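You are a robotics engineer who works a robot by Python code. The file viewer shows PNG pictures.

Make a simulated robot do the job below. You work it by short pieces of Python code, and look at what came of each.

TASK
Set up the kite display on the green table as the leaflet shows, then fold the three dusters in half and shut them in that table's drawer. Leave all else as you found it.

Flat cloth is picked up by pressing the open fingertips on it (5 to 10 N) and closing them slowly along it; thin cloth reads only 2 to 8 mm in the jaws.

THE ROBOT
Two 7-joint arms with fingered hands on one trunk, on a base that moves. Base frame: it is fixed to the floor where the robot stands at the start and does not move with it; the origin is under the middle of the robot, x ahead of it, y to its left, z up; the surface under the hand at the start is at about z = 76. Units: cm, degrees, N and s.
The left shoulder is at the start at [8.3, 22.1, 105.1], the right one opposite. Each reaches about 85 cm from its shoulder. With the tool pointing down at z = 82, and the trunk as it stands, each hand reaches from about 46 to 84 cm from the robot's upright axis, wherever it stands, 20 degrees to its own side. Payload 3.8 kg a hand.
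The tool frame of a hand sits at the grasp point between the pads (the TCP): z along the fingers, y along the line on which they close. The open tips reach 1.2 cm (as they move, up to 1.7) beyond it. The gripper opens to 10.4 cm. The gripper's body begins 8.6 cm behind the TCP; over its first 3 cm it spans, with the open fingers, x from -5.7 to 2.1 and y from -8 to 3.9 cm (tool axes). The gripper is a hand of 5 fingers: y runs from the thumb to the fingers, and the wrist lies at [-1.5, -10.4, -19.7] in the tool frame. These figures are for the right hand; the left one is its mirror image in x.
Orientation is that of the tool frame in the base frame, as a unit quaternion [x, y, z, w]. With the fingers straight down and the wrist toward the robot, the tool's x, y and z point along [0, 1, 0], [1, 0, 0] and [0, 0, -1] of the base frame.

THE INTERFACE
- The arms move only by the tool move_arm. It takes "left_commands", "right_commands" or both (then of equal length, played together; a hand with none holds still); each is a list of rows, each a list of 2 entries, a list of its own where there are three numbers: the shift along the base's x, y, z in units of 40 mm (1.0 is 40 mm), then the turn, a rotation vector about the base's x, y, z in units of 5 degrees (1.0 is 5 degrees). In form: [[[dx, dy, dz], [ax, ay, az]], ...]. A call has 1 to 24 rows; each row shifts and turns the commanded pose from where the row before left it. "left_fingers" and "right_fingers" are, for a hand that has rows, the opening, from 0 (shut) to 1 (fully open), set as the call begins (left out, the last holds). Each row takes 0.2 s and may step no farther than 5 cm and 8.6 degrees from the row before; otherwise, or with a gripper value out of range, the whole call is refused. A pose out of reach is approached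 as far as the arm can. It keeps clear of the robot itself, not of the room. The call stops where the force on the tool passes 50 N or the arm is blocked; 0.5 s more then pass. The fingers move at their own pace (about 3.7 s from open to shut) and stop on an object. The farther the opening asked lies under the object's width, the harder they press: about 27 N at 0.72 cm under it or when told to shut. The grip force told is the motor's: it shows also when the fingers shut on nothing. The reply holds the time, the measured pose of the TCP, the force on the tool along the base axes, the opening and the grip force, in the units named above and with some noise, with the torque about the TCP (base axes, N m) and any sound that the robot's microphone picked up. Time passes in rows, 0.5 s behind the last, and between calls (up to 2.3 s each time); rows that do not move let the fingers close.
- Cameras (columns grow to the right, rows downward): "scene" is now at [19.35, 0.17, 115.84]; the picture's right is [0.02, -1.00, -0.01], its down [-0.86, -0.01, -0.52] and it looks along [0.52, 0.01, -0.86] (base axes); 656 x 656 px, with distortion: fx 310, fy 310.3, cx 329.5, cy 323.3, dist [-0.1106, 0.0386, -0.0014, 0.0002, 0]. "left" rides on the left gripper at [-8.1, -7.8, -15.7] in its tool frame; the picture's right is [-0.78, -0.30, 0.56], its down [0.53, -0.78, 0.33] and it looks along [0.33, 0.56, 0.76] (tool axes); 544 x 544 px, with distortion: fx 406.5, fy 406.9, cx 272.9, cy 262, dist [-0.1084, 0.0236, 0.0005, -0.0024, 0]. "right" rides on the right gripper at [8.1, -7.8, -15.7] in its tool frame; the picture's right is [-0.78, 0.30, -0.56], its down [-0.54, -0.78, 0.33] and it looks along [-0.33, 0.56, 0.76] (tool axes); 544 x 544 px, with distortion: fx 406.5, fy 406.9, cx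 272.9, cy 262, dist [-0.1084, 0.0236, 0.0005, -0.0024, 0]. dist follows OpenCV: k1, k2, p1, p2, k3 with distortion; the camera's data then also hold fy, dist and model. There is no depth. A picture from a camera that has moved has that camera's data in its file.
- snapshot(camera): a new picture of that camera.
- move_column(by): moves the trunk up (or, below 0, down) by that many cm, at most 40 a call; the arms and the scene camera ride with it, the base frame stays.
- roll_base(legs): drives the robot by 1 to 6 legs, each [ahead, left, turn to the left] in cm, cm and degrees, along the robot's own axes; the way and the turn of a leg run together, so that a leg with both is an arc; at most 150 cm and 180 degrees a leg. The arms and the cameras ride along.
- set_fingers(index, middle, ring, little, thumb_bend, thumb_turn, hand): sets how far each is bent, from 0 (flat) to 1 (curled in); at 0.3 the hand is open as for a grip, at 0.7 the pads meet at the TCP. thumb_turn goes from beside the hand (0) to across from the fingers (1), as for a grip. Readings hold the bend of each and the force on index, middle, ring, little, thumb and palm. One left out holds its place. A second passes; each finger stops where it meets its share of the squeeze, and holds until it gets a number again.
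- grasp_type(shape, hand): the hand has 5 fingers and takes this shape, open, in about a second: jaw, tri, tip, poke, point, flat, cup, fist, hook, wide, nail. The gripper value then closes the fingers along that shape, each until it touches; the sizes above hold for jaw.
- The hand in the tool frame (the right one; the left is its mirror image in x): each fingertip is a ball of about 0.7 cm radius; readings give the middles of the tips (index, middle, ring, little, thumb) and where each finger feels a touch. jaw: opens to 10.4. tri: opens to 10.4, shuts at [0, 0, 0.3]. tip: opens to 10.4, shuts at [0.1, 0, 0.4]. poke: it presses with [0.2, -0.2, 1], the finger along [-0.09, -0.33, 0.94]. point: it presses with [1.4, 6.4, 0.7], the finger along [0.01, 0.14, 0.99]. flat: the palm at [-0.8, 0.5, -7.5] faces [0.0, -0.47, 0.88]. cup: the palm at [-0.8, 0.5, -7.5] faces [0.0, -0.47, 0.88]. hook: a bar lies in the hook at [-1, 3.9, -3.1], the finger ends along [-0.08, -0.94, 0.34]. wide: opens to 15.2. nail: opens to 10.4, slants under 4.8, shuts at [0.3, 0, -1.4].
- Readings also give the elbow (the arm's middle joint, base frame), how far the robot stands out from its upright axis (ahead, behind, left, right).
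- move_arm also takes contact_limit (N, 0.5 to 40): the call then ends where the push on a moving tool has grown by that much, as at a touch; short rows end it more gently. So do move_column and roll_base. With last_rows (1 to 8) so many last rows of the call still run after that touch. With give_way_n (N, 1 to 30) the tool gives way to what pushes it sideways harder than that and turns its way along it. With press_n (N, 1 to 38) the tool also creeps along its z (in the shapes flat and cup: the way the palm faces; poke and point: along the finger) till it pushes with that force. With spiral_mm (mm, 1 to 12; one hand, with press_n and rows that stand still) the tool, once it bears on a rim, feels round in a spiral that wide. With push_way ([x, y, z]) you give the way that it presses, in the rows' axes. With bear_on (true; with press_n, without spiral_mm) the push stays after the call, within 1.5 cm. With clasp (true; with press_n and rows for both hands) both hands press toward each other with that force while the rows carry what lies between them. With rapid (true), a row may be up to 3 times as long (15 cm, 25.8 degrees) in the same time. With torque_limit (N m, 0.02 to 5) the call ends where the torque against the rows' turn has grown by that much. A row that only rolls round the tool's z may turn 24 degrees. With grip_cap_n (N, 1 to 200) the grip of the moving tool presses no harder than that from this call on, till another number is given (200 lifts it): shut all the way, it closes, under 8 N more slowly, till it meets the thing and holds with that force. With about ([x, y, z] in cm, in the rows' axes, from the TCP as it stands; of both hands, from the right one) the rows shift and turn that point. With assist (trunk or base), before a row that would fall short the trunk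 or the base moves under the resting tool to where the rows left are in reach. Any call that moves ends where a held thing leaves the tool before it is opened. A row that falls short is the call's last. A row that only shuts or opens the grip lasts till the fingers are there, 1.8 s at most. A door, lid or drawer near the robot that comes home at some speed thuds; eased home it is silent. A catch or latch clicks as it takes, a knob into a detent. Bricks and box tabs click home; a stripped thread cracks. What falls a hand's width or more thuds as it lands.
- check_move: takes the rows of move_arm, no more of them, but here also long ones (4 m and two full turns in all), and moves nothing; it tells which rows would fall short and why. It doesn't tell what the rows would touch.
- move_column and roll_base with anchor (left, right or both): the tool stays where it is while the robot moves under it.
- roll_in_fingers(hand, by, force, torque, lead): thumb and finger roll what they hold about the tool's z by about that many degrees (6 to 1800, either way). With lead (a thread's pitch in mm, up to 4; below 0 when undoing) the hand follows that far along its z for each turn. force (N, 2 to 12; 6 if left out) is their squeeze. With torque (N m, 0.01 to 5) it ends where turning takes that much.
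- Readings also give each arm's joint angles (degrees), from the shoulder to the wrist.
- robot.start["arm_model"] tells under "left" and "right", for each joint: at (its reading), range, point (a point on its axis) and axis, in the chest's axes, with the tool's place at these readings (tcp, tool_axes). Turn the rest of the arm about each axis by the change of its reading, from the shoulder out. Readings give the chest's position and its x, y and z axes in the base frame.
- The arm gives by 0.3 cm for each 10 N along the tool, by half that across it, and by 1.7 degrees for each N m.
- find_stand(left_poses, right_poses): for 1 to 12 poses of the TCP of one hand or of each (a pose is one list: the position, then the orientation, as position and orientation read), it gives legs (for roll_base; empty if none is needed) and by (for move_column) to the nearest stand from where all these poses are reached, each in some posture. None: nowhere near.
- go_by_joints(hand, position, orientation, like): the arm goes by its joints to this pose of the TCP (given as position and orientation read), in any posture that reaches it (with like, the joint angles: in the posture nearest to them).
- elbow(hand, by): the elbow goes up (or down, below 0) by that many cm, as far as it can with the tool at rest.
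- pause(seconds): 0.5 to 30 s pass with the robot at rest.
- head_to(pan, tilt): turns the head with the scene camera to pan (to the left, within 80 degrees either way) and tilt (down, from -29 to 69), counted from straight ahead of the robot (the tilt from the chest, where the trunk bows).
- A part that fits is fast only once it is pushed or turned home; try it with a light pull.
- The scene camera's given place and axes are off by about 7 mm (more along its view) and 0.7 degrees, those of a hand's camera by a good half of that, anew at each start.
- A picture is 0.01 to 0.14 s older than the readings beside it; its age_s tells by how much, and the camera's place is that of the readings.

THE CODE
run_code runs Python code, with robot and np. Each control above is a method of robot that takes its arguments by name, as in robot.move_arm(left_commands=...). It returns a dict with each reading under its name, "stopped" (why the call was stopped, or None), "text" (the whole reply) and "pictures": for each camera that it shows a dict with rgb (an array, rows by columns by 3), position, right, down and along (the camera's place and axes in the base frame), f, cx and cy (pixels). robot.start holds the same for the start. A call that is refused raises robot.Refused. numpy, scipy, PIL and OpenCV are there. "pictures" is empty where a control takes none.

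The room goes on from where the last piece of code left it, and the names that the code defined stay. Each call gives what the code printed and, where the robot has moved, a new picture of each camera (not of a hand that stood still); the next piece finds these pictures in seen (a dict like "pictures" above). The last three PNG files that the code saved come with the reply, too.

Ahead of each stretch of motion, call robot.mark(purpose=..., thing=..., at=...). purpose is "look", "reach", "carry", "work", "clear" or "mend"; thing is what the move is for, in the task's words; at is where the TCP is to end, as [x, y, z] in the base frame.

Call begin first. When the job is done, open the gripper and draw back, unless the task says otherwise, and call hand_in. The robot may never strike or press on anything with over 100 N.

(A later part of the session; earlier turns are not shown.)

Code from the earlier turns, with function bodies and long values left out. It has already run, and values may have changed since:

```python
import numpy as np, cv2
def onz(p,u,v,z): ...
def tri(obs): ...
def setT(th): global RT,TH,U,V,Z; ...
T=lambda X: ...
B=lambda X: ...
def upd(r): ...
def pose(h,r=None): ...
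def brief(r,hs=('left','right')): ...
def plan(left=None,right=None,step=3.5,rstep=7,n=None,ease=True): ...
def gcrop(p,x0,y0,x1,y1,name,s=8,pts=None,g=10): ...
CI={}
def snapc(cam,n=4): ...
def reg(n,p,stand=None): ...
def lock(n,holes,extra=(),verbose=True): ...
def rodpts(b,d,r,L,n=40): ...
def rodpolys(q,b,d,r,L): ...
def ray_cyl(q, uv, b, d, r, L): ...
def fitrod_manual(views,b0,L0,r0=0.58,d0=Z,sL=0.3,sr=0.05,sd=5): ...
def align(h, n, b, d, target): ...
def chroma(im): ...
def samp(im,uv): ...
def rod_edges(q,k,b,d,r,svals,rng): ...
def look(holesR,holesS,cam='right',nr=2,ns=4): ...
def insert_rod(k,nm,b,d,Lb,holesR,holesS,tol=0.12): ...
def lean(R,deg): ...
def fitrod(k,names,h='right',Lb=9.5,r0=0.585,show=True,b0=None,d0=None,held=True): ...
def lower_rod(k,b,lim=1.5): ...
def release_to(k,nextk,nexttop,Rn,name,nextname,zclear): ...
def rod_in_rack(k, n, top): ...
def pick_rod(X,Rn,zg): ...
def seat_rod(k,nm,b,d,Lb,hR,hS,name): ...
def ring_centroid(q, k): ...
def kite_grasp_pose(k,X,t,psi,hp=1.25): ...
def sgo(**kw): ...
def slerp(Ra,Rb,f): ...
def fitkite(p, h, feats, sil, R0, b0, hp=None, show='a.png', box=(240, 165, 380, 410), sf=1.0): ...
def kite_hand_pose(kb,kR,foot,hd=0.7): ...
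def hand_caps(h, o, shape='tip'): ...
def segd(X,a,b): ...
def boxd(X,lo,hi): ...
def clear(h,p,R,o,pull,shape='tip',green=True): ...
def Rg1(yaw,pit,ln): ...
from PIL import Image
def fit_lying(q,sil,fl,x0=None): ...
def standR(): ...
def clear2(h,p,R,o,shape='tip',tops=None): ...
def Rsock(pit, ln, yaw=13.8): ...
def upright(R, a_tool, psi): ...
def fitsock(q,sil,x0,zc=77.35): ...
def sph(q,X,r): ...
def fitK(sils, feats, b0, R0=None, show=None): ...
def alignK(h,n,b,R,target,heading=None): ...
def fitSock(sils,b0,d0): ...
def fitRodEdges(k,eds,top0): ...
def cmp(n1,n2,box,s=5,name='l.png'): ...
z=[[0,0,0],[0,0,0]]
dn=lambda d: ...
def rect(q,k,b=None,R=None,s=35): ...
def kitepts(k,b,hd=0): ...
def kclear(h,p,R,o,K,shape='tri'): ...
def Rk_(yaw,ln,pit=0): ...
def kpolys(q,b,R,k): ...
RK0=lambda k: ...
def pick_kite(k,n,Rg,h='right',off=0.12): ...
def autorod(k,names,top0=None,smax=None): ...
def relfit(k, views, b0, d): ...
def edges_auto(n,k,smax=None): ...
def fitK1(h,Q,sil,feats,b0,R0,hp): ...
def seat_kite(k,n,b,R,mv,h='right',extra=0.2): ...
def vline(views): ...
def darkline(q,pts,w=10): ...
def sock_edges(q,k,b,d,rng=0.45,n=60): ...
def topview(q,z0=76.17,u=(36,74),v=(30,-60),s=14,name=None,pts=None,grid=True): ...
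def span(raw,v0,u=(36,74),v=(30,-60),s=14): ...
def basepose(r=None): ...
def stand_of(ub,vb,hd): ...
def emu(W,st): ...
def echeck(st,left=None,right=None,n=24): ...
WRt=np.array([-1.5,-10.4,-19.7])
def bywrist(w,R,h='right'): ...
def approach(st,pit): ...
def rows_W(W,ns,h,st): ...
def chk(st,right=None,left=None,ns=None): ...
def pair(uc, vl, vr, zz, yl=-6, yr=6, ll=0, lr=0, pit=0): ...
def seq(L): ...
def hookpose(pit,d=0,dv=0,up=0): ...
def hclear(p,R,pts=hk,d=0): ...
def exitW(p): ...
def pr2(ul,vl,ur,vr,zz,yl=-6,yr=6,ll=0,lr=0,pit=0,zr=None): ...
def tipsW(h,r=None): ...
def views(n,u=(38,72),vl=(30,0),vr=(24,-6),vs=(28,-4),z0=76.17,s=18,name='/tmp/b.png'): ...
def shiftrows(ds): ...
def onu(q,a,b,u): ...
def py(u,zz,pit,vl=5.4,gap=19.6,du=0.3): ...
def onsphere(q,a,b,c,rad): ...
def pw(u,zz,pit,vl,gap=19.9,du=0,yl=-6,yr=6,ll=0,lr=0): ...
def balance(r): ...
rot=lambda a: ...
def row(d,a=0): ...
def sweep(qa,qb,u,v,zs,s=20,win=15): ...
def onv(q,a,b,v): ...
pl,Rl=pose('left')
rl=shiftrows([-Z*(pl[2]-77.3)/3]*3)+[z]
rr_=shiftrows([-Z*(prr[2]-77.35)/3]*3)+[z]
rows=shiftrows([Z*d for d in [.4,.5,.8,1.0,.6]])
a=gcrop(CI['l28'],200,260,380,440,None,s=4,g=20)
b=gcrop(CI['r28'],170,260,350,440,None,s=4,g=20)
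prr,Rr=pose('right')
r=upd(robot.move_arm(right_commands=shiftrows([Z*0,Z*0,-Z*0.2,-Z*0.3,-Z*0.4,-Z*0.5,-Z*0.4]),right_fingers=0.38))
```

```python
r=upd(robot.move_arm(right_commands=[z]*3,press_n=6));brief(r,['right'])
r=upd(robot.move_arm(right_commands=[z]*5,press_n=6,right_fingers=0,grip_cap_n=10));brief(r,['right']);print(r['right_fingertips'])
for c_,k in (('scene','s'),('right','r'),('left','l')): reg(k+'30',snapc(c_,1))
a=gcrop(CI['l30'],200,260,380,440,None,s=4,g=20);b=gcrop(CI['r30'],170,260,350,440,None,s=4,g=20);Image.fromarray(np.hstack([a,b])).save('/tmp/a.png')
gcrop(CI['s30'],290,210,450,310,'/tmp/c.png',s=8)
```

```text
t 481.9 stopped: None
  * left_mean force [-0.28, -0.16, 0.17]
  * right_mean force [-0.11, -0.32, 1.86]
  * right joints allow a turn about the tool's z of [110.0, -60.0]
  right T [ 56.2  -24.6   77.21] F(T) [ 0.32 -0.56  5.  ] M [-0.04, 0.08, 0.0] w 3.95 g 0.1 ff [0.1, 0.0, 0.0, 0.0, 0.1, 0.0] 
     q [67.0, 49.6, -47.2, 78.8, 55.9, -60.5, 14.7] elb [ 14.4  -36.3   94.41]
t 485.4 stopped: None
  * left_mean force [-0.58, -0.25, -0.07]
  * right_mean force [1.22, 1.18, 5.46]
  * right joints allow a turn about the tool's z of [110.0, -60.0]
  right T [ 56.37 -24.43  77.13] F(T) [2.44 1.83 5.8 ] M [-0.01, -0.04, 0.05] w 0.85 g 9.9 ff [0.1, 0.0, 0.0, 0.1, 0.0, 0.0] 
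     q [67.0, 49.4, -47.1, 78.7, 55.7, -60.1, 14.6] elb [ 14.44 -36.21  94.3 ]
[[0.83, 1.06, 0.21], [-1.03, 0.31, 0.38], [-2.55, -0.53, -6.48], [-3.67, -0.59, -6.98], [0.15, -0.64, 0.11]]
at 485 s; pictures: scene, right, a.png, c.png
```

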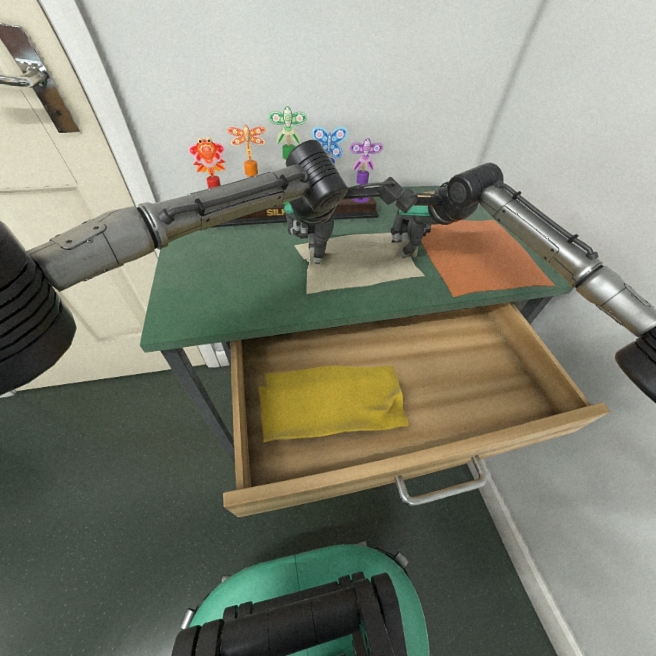

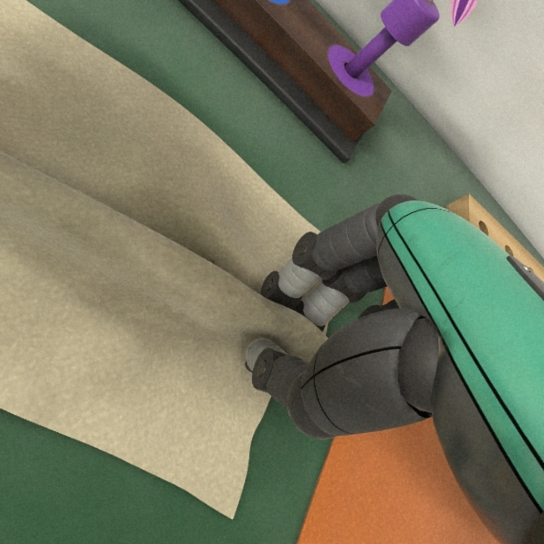

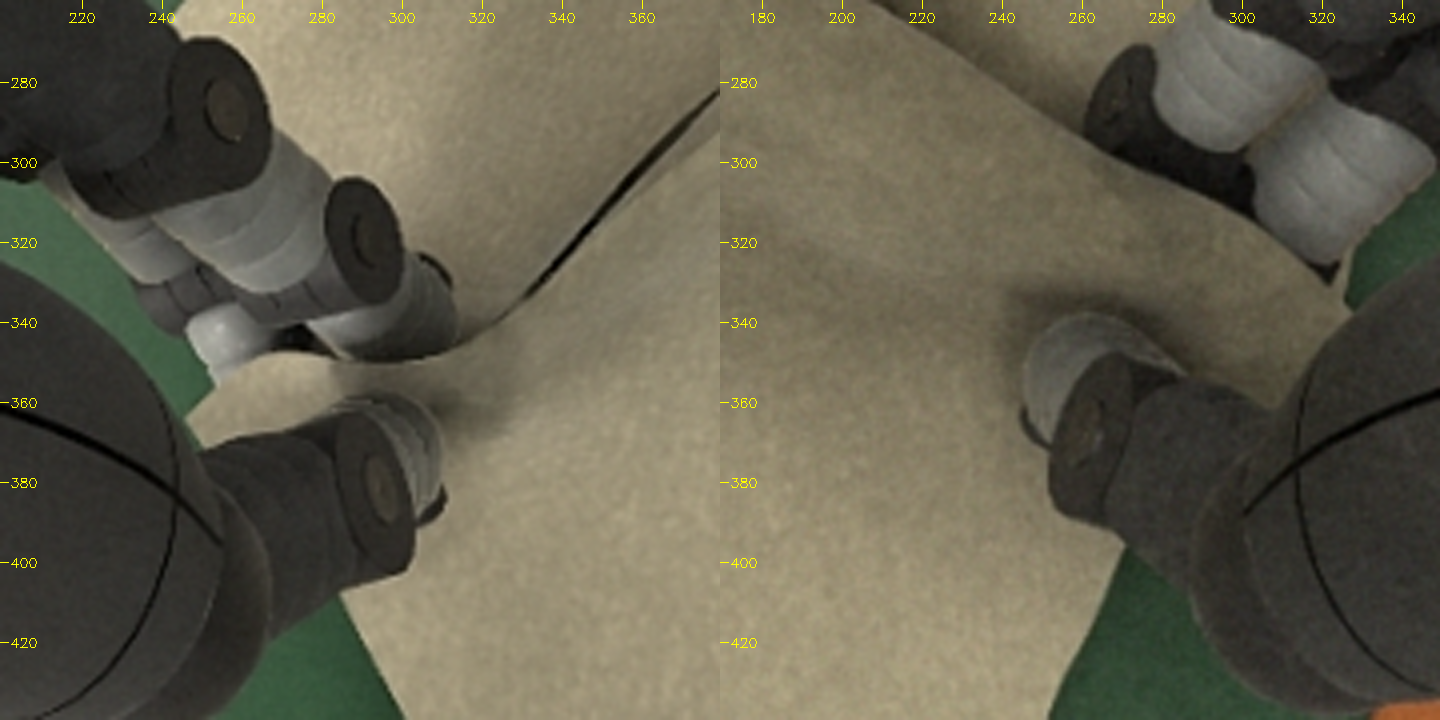

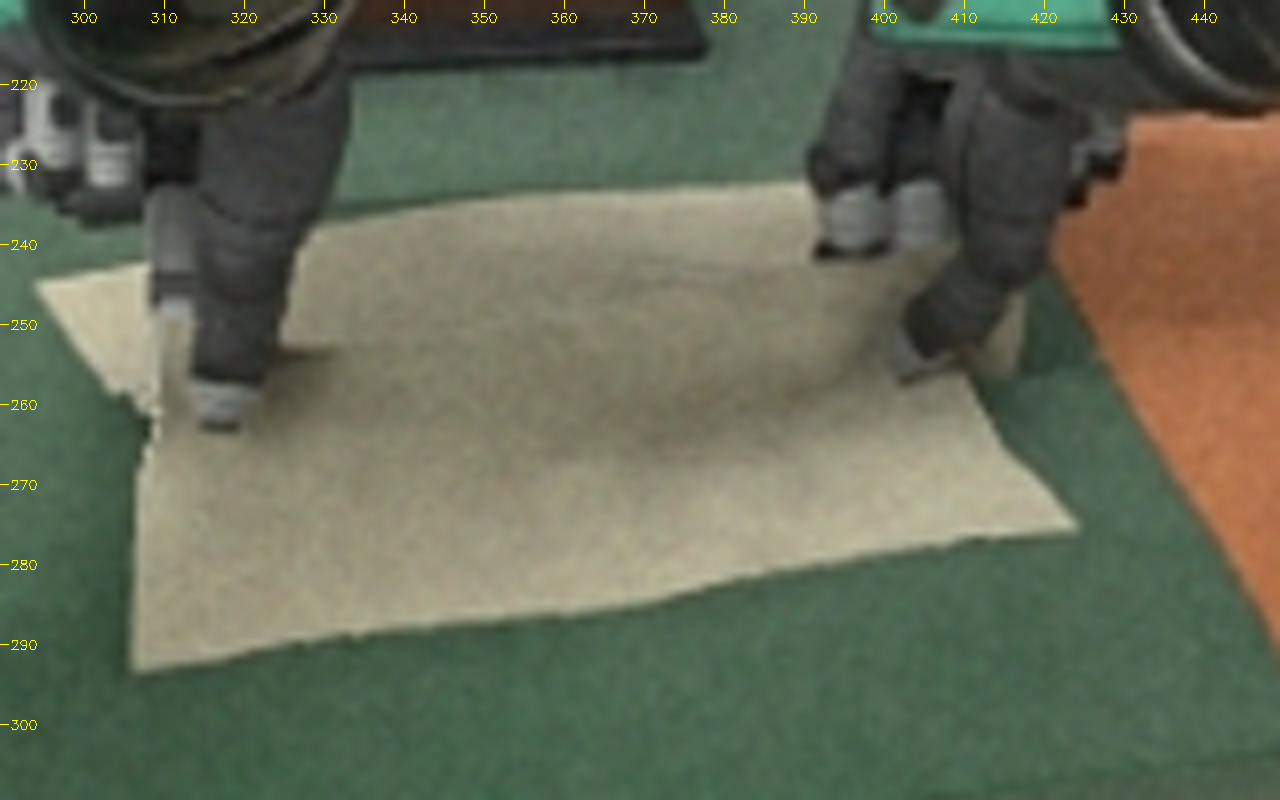

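```python
robot.mark(purpose='work',thing='white duster',at=B([54,-24.5,90]).round(1).tolist())
pl,Rl=pose('left');prr,Rr=pose('right')
dzr=[.4,.4,.8,1.3,1.8,2,2,2,1.7,.8];dzl=[0,0,0,.4,1.6,2,2,2,1.4,.6]
du=np.array([0,0,0,.05,.1,.15,.2,.2,.2,.1])
r=upd(robot.move_arm(left_commands=shiftrows([Z*a+U*0.4*b for a,b in zip(dzl,du)]),right_commands=shiftrows([Z*a-U*2.2*b for a,b in zip(dzr,du)])));brief(r);print(r['left_fingertips'],r['right_fingertips'])
for c_,k in (('scene','s'),('right','r'),('left','l')): reg(k+'31',snapc(c_,2))
a=gcrop(CI['l31'],200,200,500,480,None,s=3,g=20);b=gcrop(CI['r31'],60,200,360,480,None,s=3,g=20);Image.fromarray(np.hstack([a,b])).save('/tmp/a.png')
gcrop(CI['s31'],280,170,460,300,'/tmp/c.png',s=7)
```

```text
t 487.8 stopped: None
  * left joints allow a turn about the tool's z of [60.0, -30.0]
  * right joints allow a turn about the tool's z of [130.0, -80.0]
  left T [54.43 -5.03 90.1 ] F(T) [-0.85 -0.52  0.2 ] M [0.08, -0.07, 0.04] w 0.0 g 9.8 ff [0.1, 0.1, 0.0, 0.1, 0.1, 0.1] 
     q [106.2, -5.4, -83.3, 53.9, 56.9, -73.9, 55.6] elb [ 24.12  23.29 106.4 ]
  right T [ 53.95 -24.58  89.93] F(T) [-0.45 -0.04 -0.3 ] M [0.04, -0.03, -0.01] w 0.24 g 9.6 ff [0.1, 0.0, 0.0, 0.0, 0.0, 0.1] 
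     q [75.9, 53.2, -41.9, 87.2, 60.3, -76.8, 16.3] elb [ 14.69 -37.71  98.1 ]
[[-0.9, 0.11, 0.42], [0.76, 0.14, 0.4], [2.51, -0.39, -6.6], [3.73, -0.48, -7.0], [-0.16, -1.3, 0.32]] [[0.82, 0.91, 0.28], [-1.02, 0.18, 0.38], [-2.53, -0.4, -6.47], [-3.67, -0.59, -6.98], [0.32, -0.5, 0.22]]
at 489 s; pictures: scene, right, left, a.png, c.png
```

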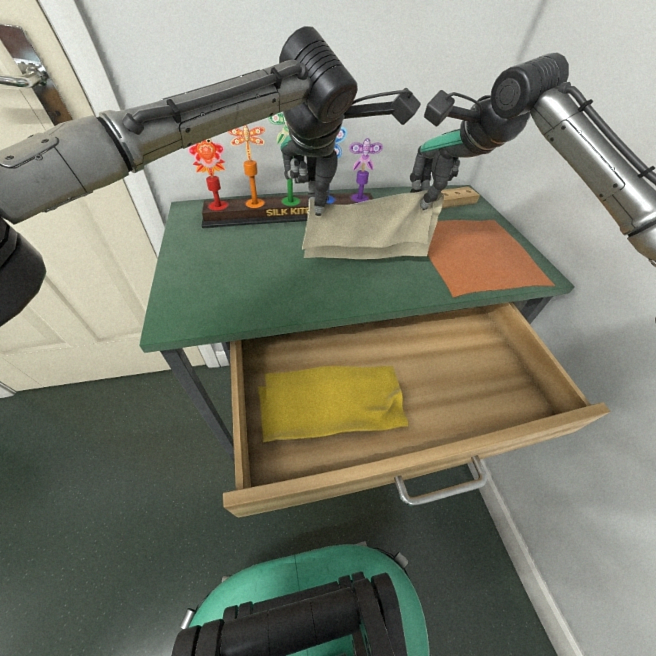

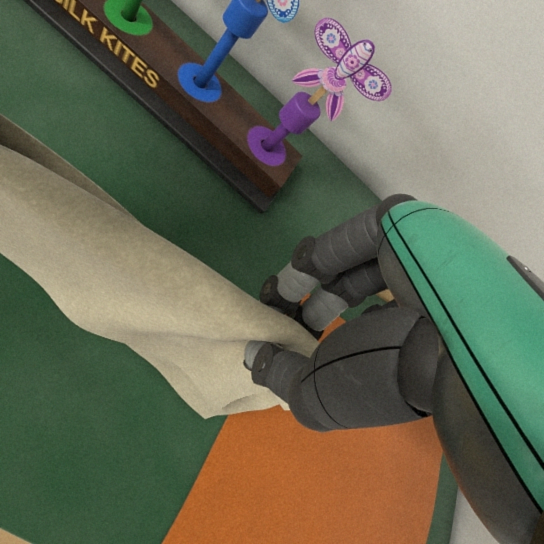

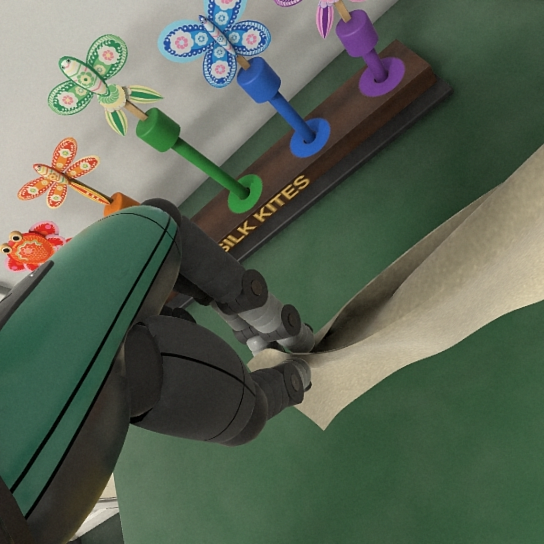

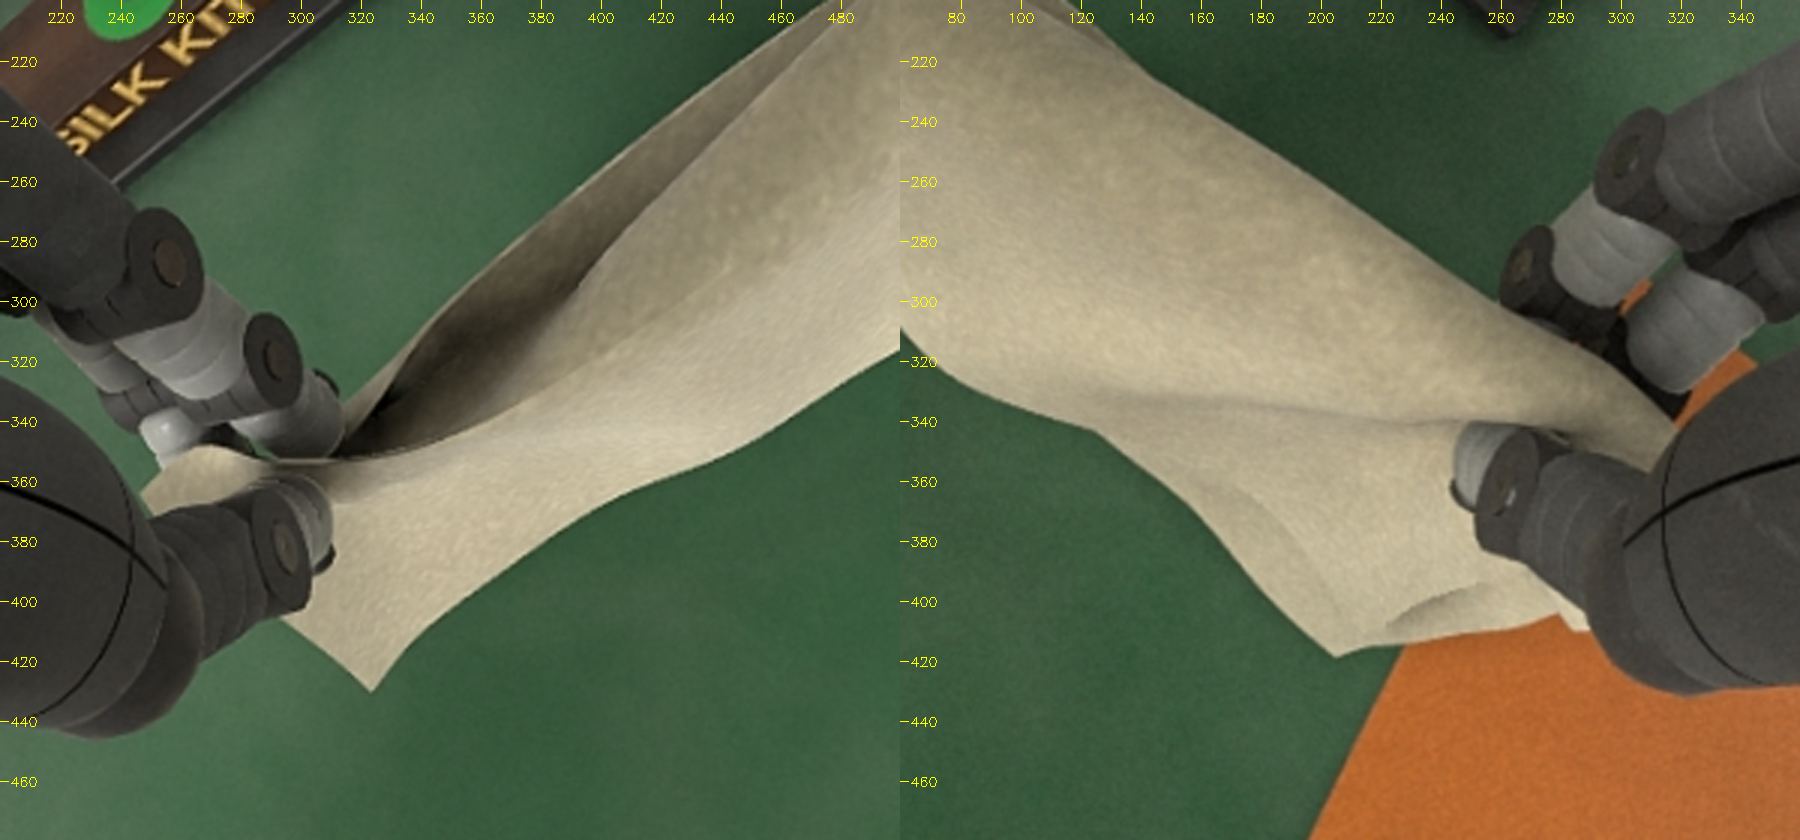

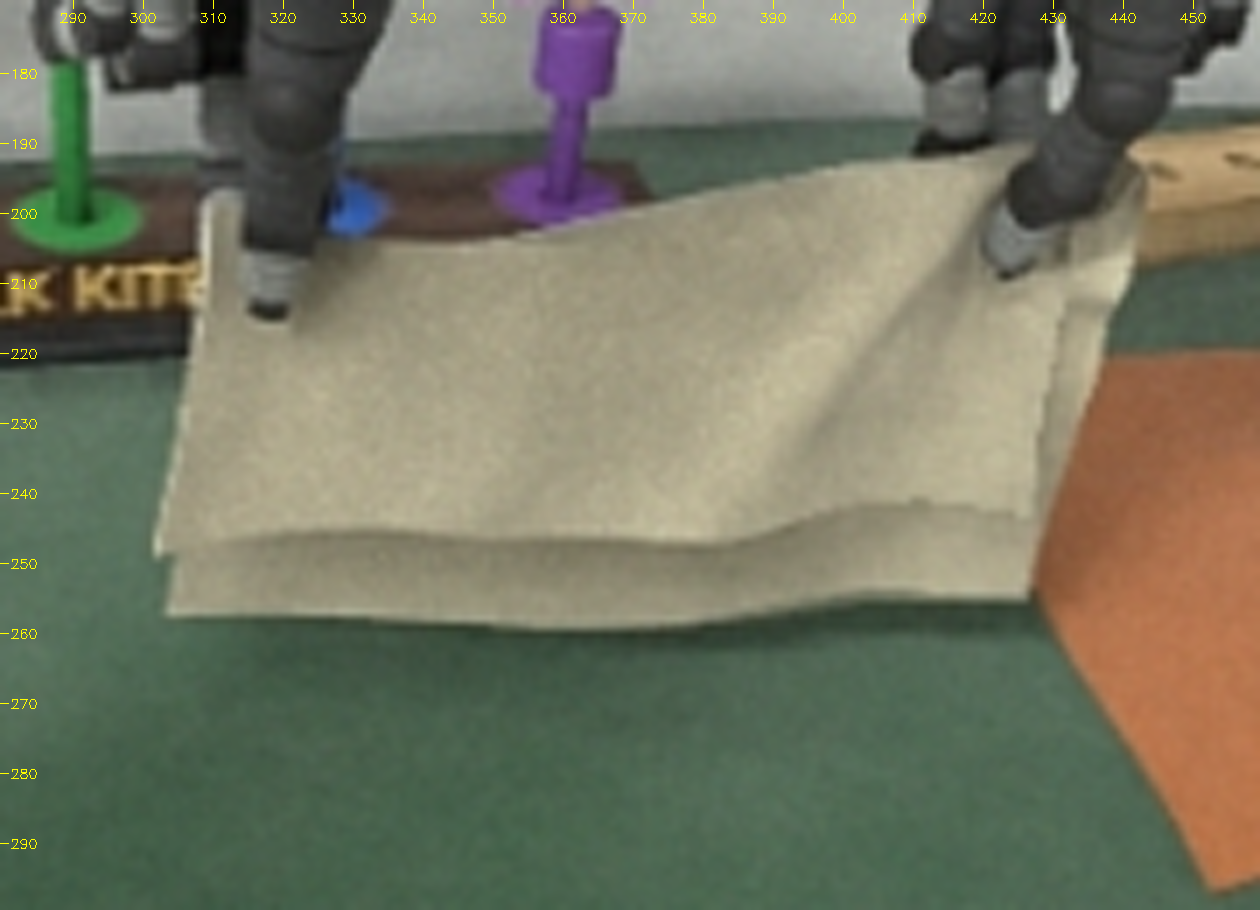

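```python
S,Lc,Rc_=CI['s31'],CI['l31'],CI['r31']
for nm,ob in dict(nearL=[(Lc,323.5,430),(S,301.7,248.5)],nearR=[(Rc_,205,419),(S,425,243)],crestL=[(Lc,246,365),(S,308.7,198.5)]).items():
    X,res=tri(ob);print(nm,T(X).round(1),res.round(2))
for u in (53,54,55,56): print(u,'farL',onu(S,303.5,257.3,u).round(1),'farR',onu(S,426.5,255,u).round(1),'farM',onu(S,365,259.5,u).round(1),'nearM',onu(S,365,246.5,u-1.5).round(1),'crestM',onu(S,365,200.5,u).round(1),'crestR',onu(S,425,190.5,u).round(1))
```

```text
nearL [52.  -2.2 83. ] [0.01 0.01]
nearR [ 51.5 -25.9  82.7] [0.22 0.22]
crestL [54.2 -3.7 91.3] [0.03 0.03]
53 farL [53.  -2.6 80.2] farR [ 53.  -27.9  78.4] farM [ 53.  -14.7  78.5] nearM [ 51.5 -13.7  82.8] crestM [ 53. -13.  91.] crestR [ 53.  -23.4  92.5]
54 farL [54.  -2.7 79.5] farR [ 54.  -28.6  77.6] farM [ 54.  -15.1  77.7] nearM [ 52.5 -14.1  82. ] crestM [ 54.  -13.3  90.5] crestR [ 54. -24.  92.]
55 farL [55.  -2.9 78.7] farR [ 55.  -29.3  76.8] farM [ 55.  -15.5  76.8] nearM [ 53.5 -14.5  81.2] crestM [ 55.  -13.7  89.9] crestR [ 55.  -24.6  91.4]
56 farL [56.  -3.  77.9] farR [ 56.  -30.   75.9] farM [ 56.  -15.9  76. ] nearM [ 54.5 -14.8  80.5] crestM [ 56.  -14.   89.4] crestR [ 56.  -25.2  90.9]
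at 489 s; pictures: none, as the robot has not moved
```

```python
def pwv(u,zz,pit=0,vl=-19.0): return pw(u,zz,pit,vl,gap=19.5,du=0.6)
C1=[pwv(45,90,0,-12),pwv(36,89,0,-18),pwv(27,85,0),pwv(24.5,78.2,0)]
C2=[pwv(26.5,75.6),pwv(27.2,73.0),pwv(29.8,71.3,-7),pwv(31.8,68.2,-15)]
C3=[pwv(32.5,70,-15),pwv(32,76,-8),pwv(32,82,0)]
c=plan(**seq(C1+C2+C3),n=24);print(' | '.join(l[:300] for l in robot.check_move(**c)['text'].split('\n') if 'fingertips' not in l))
for x in C1+C2:
    print([T(p+R@(WRt*[s,1,1])).round(1) for (p,R),s in zip(x,(-1,1))],[T(p+R@np.array([8.1*s,-7.8,-15.7])).round(1) for (p,R),s in zip(x,(-1,1))])
```

```text
every row is in reach
[array([ 35.1,  -9.6, 109.7]), array([ 35. , -34.3, 109.7])] [array([ 36.9, -19.4, 105.7]), array([ 36.4, -24.4, 105.7])]
[array([ 26.2, -15.6, 108.7]), array([ 26.1, -40.3, 108.7])] [array([ 28. , -25.4, 104.7]), array([ 27.5, -30.4, 104.7])]
[array([ 17.2, -16.6, 104.7]), array([ 17.1, -41.3, 104.7])] [array([ 19. , -26.4, 100.7]), array([ 18.5, -31.4, 100.7])]
[array([ 14.7, -16.6,  97.9]), array([ 14.6, -41.3,  97.9])] [array([ 16.5, -26.4,  93.9]), array([ 16. , -31.4,  93.9])]
[array([ 16.7, -16.6,  95.3]), array([ 16.6, -41.3,  95.3])] [array([ 18.5, -26.4,  91.3]), array([ 18. , -31.4,  91.3])]
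[array([ 17.4, -16.6,  92.7]), array([ 17.3, -41.3,  92.7])] [array([ 19.2, -26.4,  88.7]), array([ 18.7, -31.4,  88.7])]
[array([ 22.5, -16.8,  92.1]), array([ 22.4, -41. ,  92.1])] [array([ 23.8, -26.6,  87.8]), array([ 23.3, -31.2,  87.8])]
[array([ 27.5, -17.1,  89.9]), array([ 27.3, -40.6,  89.9])] [array([ 28.1, -26.8,  85.4]), array([ 27.6, -30.9,  85.4])]
at 489 s; pictures: scene
```

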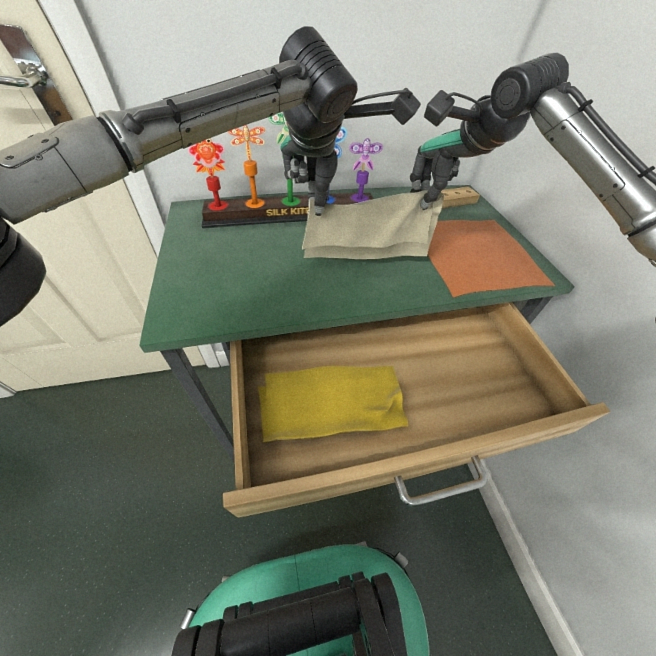

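```python
robot.mark(purpose='carry',thing='white duster',at=C2[-1][1][0].round(1).tolist())
r=sgo(**seq(C1),step=3.0)
for c_,k in (('scene','s'),('right','r'),('left','l')): reg(k+'32',snapc(c_,2))
```

```text
t 492.5 stopped: None
  * left joints allow a turn about the tool's z of [140.0, 0.0]
  * right joints allow a turn about the tool's z of [0.0, 0.0]
  left T [ 24.94 -18.98  78.26] F(T) [-0.3  -0.21  0.1 ] M [0.05, -0.02, 0.03] w 0.0 g 10.2 ff [0.0, 0.0, 0.0, 0.0, 0.0, 0.1] 
     q [89.8, -20.7, -93.9, 86.1, 39.6, -96.6, 98.2] elb [20.89 15.86 98.42]
  right T [ 24.76 -38.47  78.14] F(T) [-0.02  0.22 -0.2 ] M [-0.03, 0.0, -0.01] w 0.24 g 10.5 ff [0.1, 0.0, 0.0, 0.1, 0.1, 0.0] 
     q [58.7, 125.5, -75.7, 129.4, 93.8, -18.2, 1.3] elb [-12.61 -41.57 116.4 ]
at 494 s; pictures: scene, right, left
```

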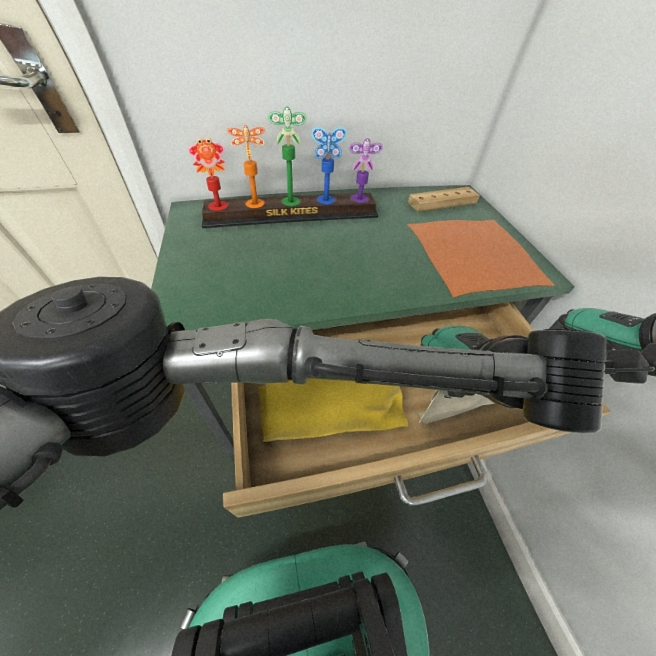

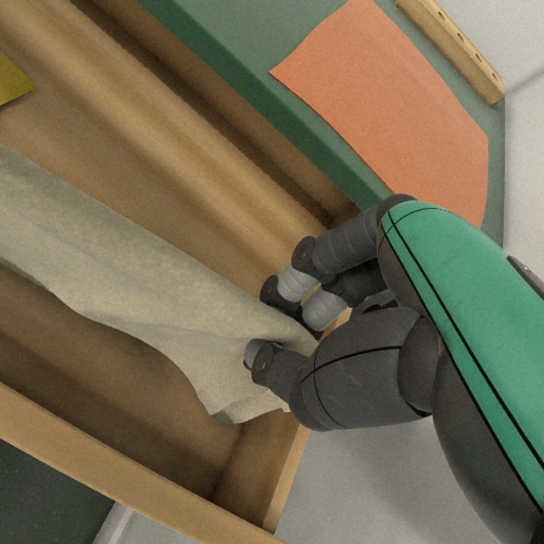

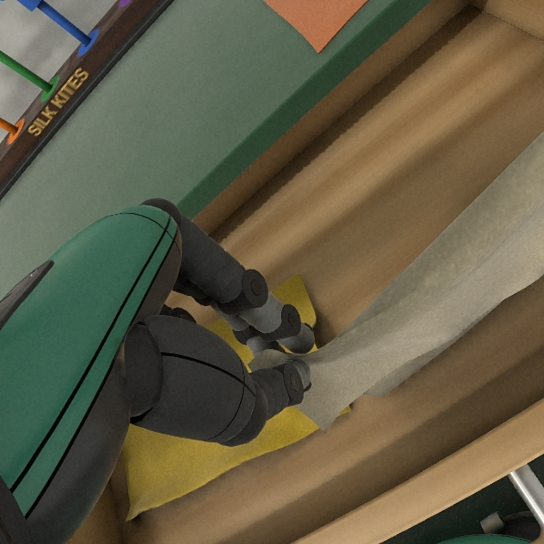

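```python
S,Lc,Rc_=CI['s32'],CI['l32'],CI['r32']
a=gcrop(Lc,230,200,544,470,None,s=3,g=20);b=gcrop(Rc_,0,170,330,440,None,s=3,g=20);Image.fromarray(np.hstack([a,b])).save('/tmp/a.png')
gcrop(S,390,370,540,440,'/tmp/c.png',s=8)
for nm,ob in dict(farL=[(Lc,378,395),(S,420.5,422.5)]).items():
    X,res=tri(ob);print(nm,T(X).round(1),res.round(2))
print('farL on floor',T(onz(Lc,378,395,65.8)).round(1),T(onz(S,420.5,422.5,65.8)).round(1),'farR',T(onz(Rc_,233,424,65.8)).round(1))
print('nearL',onsphere(Lc,325,432,pose('left')[0],7.9).round(1),'nearR',onsphere(Rc_,210,415,pose('right')[0],7.8).round(1))
```

```text
farL [ 23.9 -18.6  65.9] [0.08 0.08]
farL on floor [ 23.8 -18.6  65.8] [ 24.  -18.7  65.8] farR [ 24.3 -44.3  65.8]
nearL [ 22.3 -16.3  71.4] nearR [ 22.5 -40.3  70.9]
at 494 s; pictures: a.png, c.png
```

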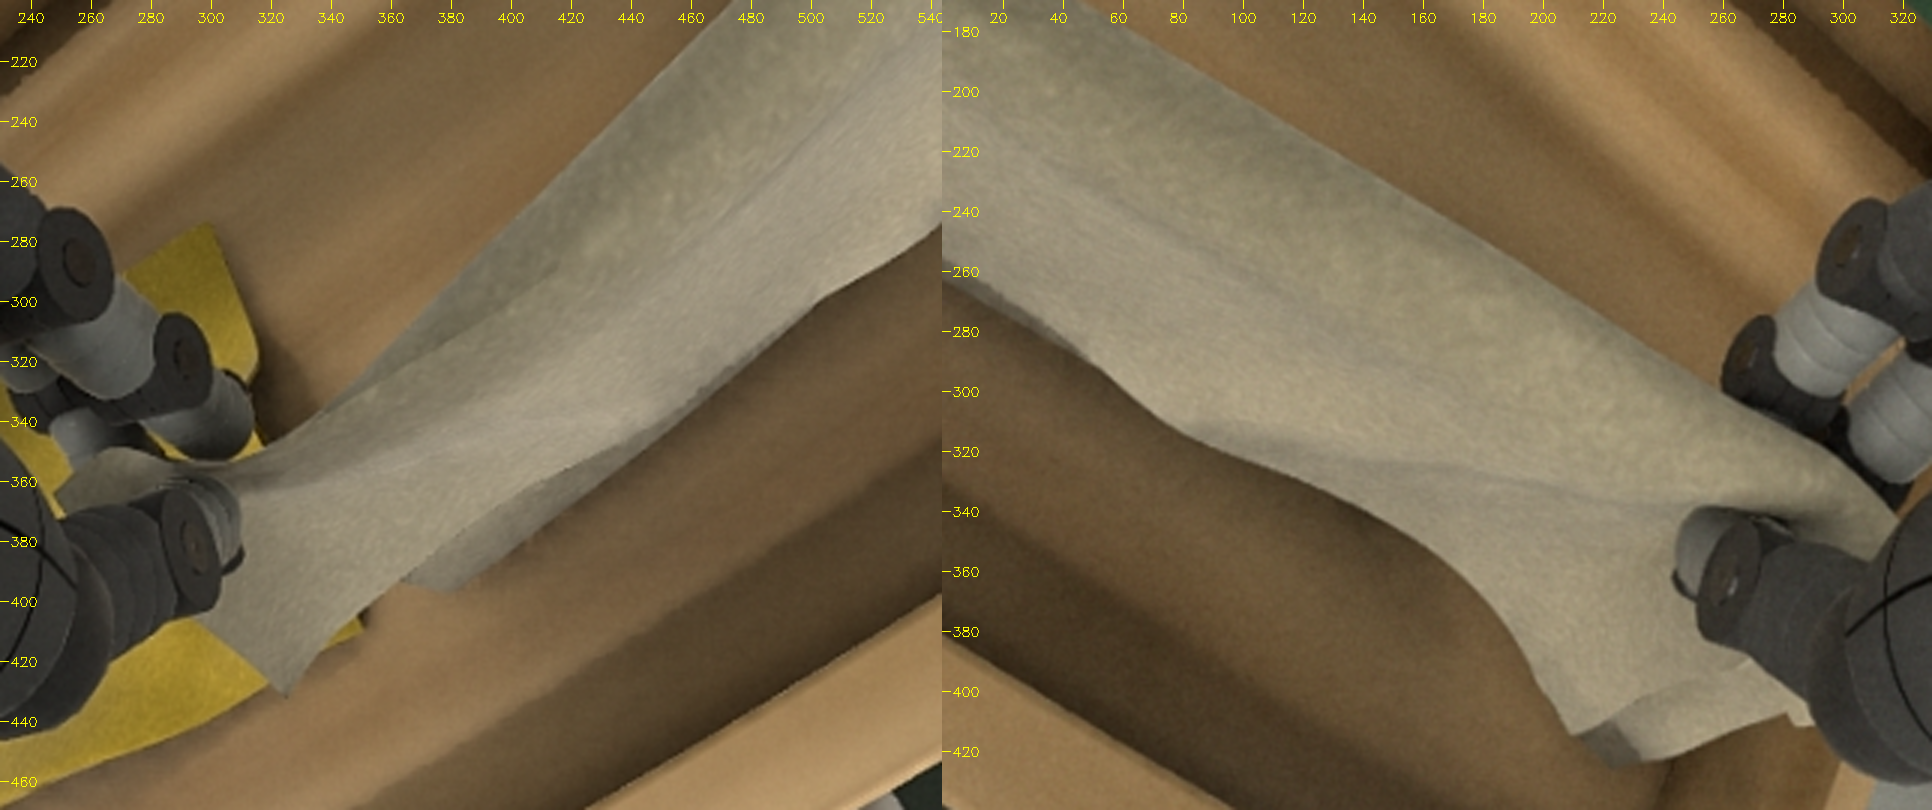

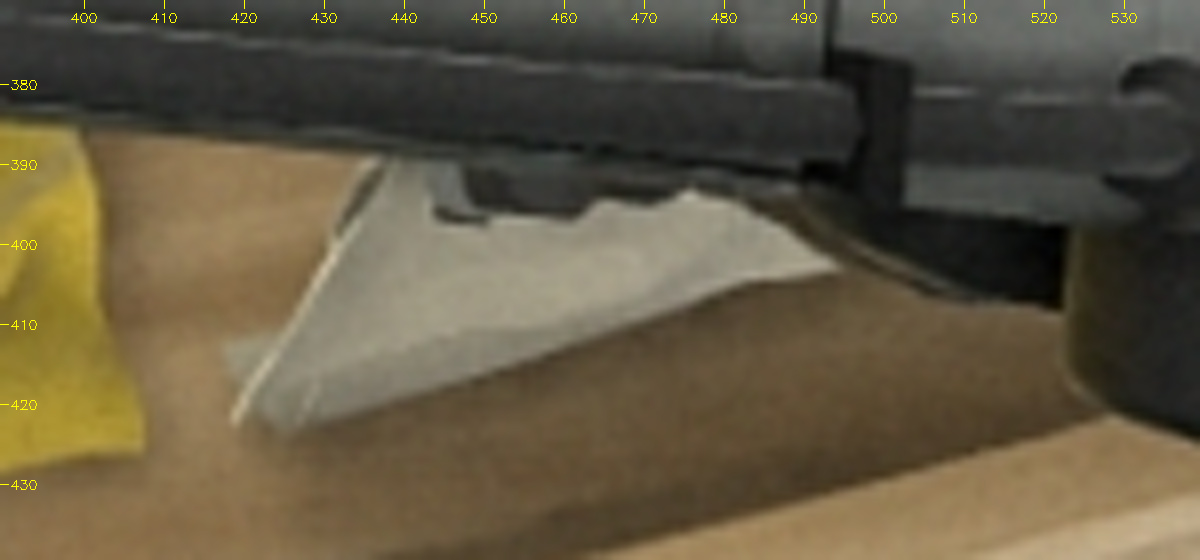

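```python
def pq(u,zl,zr,pit=0,vl=-18.8): 
    gap=np.sqrt(19.5**2-(zl-zr)**2)
    return pr2(u+0.3-0.02*(vl+10),vl,u-0.3-0.02*(vl-gap+10),vl-gap,zl,pit=pit,zr=zr)
Q0=pq(23.5,82.0,79.2,vl=-18.5);Q1=pq(26,78.8,76.0,vl=-18.5);Q2=pq(26.8,72.9,72.9)
print(' | '.join(l[:300] for l in robot.check_move(**plan(**seq([Q0,Q1,Q2,pq(29.3,71.5,71.5),pq(31.3,69.2,69.2)]),n=20))['text'].split('\n') if 'fingertips' not in l))
r=sgo(**seq([Q0]),n=3,ease=False)
for c_,k in (('scene','s'),('right','r'),('left','l')): reg(k+'33',snapc(c_,2))
S,Lc,Rc_=CI['s33'],CI['l33'],CI['r33']
a=gcrop(Lc,230,200,544,470,None,s=3,g=20);b=gcrop(Rc_,0,170,330,440,None,s=3,g=20);Image.fromarray(np.hstack([a,b])).save('/tmp/a.png')
gcrop(S,390,370,540,440,'/tmp/c.png',s=8)
```

```text
every row is in reach
t 494.5 stopped: None
  * left joints allow a turn about the tool's z of [150.0, 0.0]
  * right joints allow a turn about the tool's z of [0.0, 0.0]
  left T [ 24.01 -18.53  81.95] F(T) [-0.74 -0.25 -0.1 ] M [0.07, -0.07, 0.03] w 0.0 g 10.1 ff [0.1, 0.0, 0.0, 0.1, 0.1, 0.1] 
     q [91.9, -20.6, -89.5, 89.5, 41.3, -101.7, 97.8] elb [21.07 15.9  99.59]
  right T [ 23.84 -37.76  79.25] F(T) [ 0.02 -0.22 -0.1 ] M [0.04, 0.01, 0.02] w 0.24 g 10.4 ff [0.0, 0.1, 0.0, 0.0, 0.1, 0.0] 
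     q [60.4, 128.5, -76.1, 131.9, 97.5, -19.0, -2.1] elb [-13.92 -40.83 116.98]
at 498 s; pictures: scene, right, left, a.png, c.png
```

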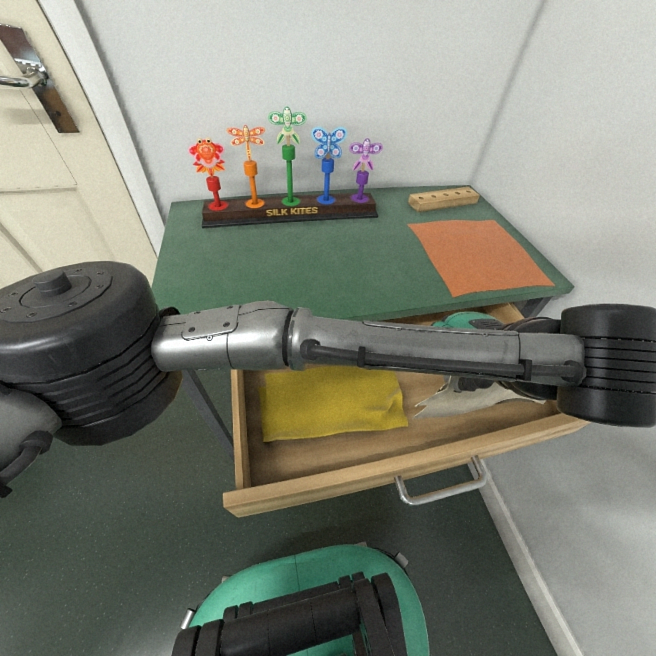

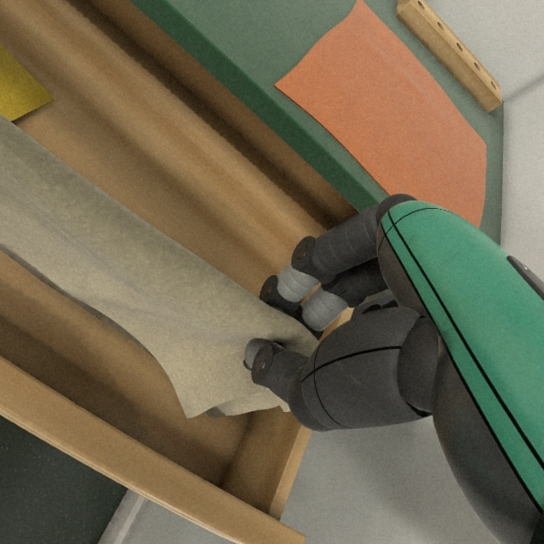

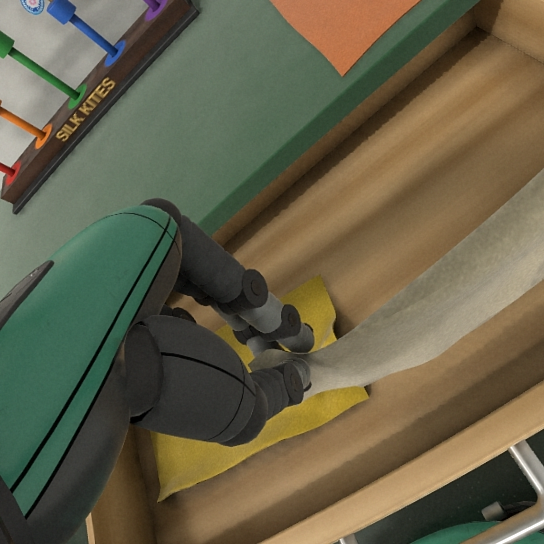

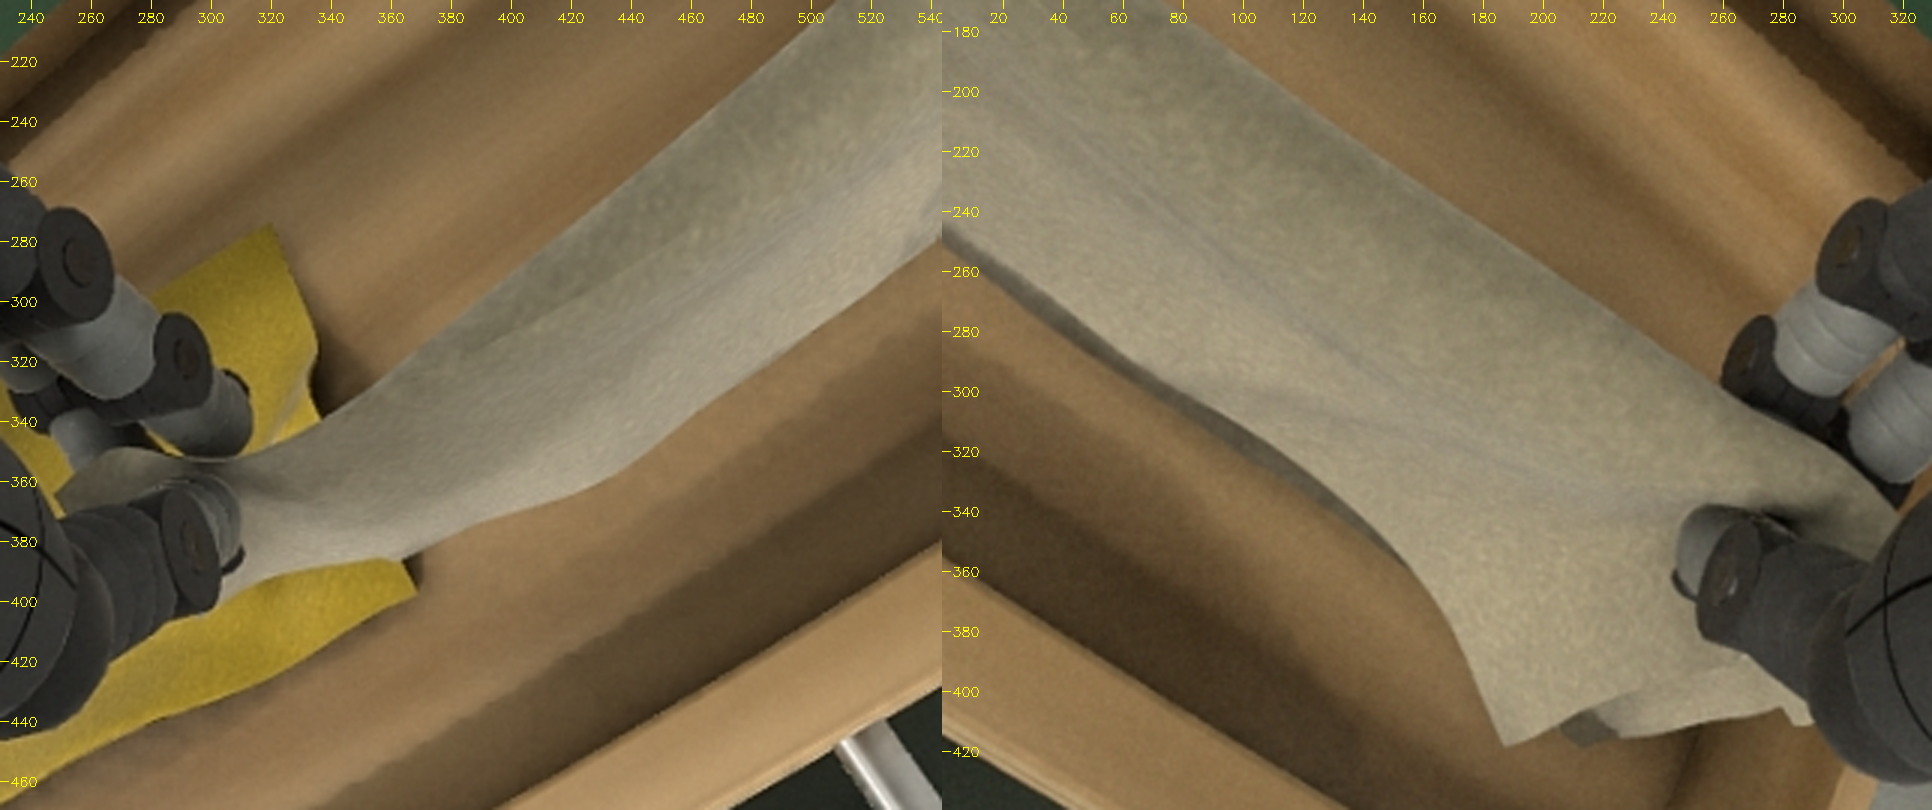

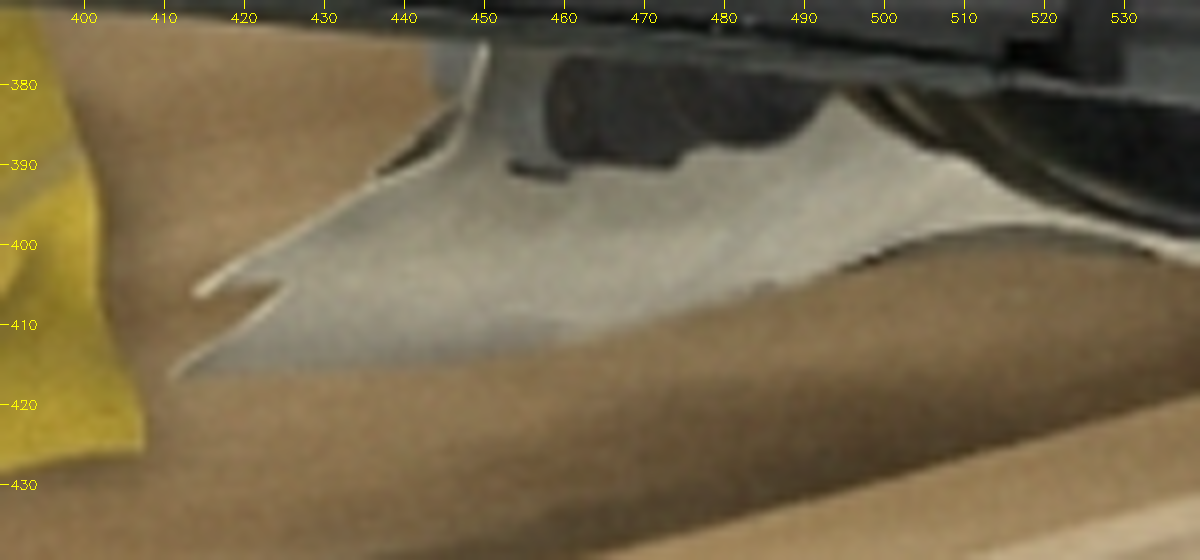

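```python
print(T(onz(S,411,416.5,67.3)).round(1),T(onz(Rc_,213,419,67.3)).round(1))
Qa=pq(23.8,80.7,77.9,vl=-18.5);Q1=pq(26.5,78.3,75.6,vl=-18.5);Q2=pq(26.8,73.2,73.0)
r=sgo(**seq([Qa,Q1,Q2]),n=10,ease=False)
for c_,k in (('scene','s'),('right','r'),('left','l')): reg(k+'34',snapc(c_,2))
S,Lc,Rc_=CI['s34'],CI['l34'],CI['r34']
a=gcrop(Lc,230,150,544,470,None,s=3,g=20);b=gcrop(Rc_,0,130,330,450,None,s=3,g=20);Image.fromarray(np.hstack([a,b])).save('/tmp/a.png')
gcrop(S,380,340,560,440,'/tmp/c.png',s=7)
```

```text
[ 24.8 -16.8  67.3] [ 22.8 -41.7  67.3]
t 499.9 stopped: None
  * left joints allow a turn about the tool's z of [130.0, -10.0]
  * right joints allow a turn about the tool's z of [0.0, 0.0]
  left T [ 27.34 -18.79  73.23] F(T) [-0.61 -0.19 -0.1 ] M [0.04, -0.06, 0.02] w 0.0 g 10.3 ff [0.1, 0.1, 0.0, 0.1, 0.0, 0.0] 
     q [79.1, -19.4, -93.8, 80.4, 28.2, -93.2, 92.8] elb [19.36 16.46 93.71]
  right T [ 27.02 -38.33  72.98] F(T) [-0.26 -0.11  0.  ] M [0.03, -0.01, 0.01] w 0.24 g 10.3 ff [0.1, 0.0, 0.1, 0.0, 0.0, 0.1] 
     q [54.9, 115.2, -77.4, 123.1, 77.0, -14.8, 15.6] elb [ -8.85 -43.72 113.3 ]
at 500 s; pictures: scene, right, left, a.png, c.png
```

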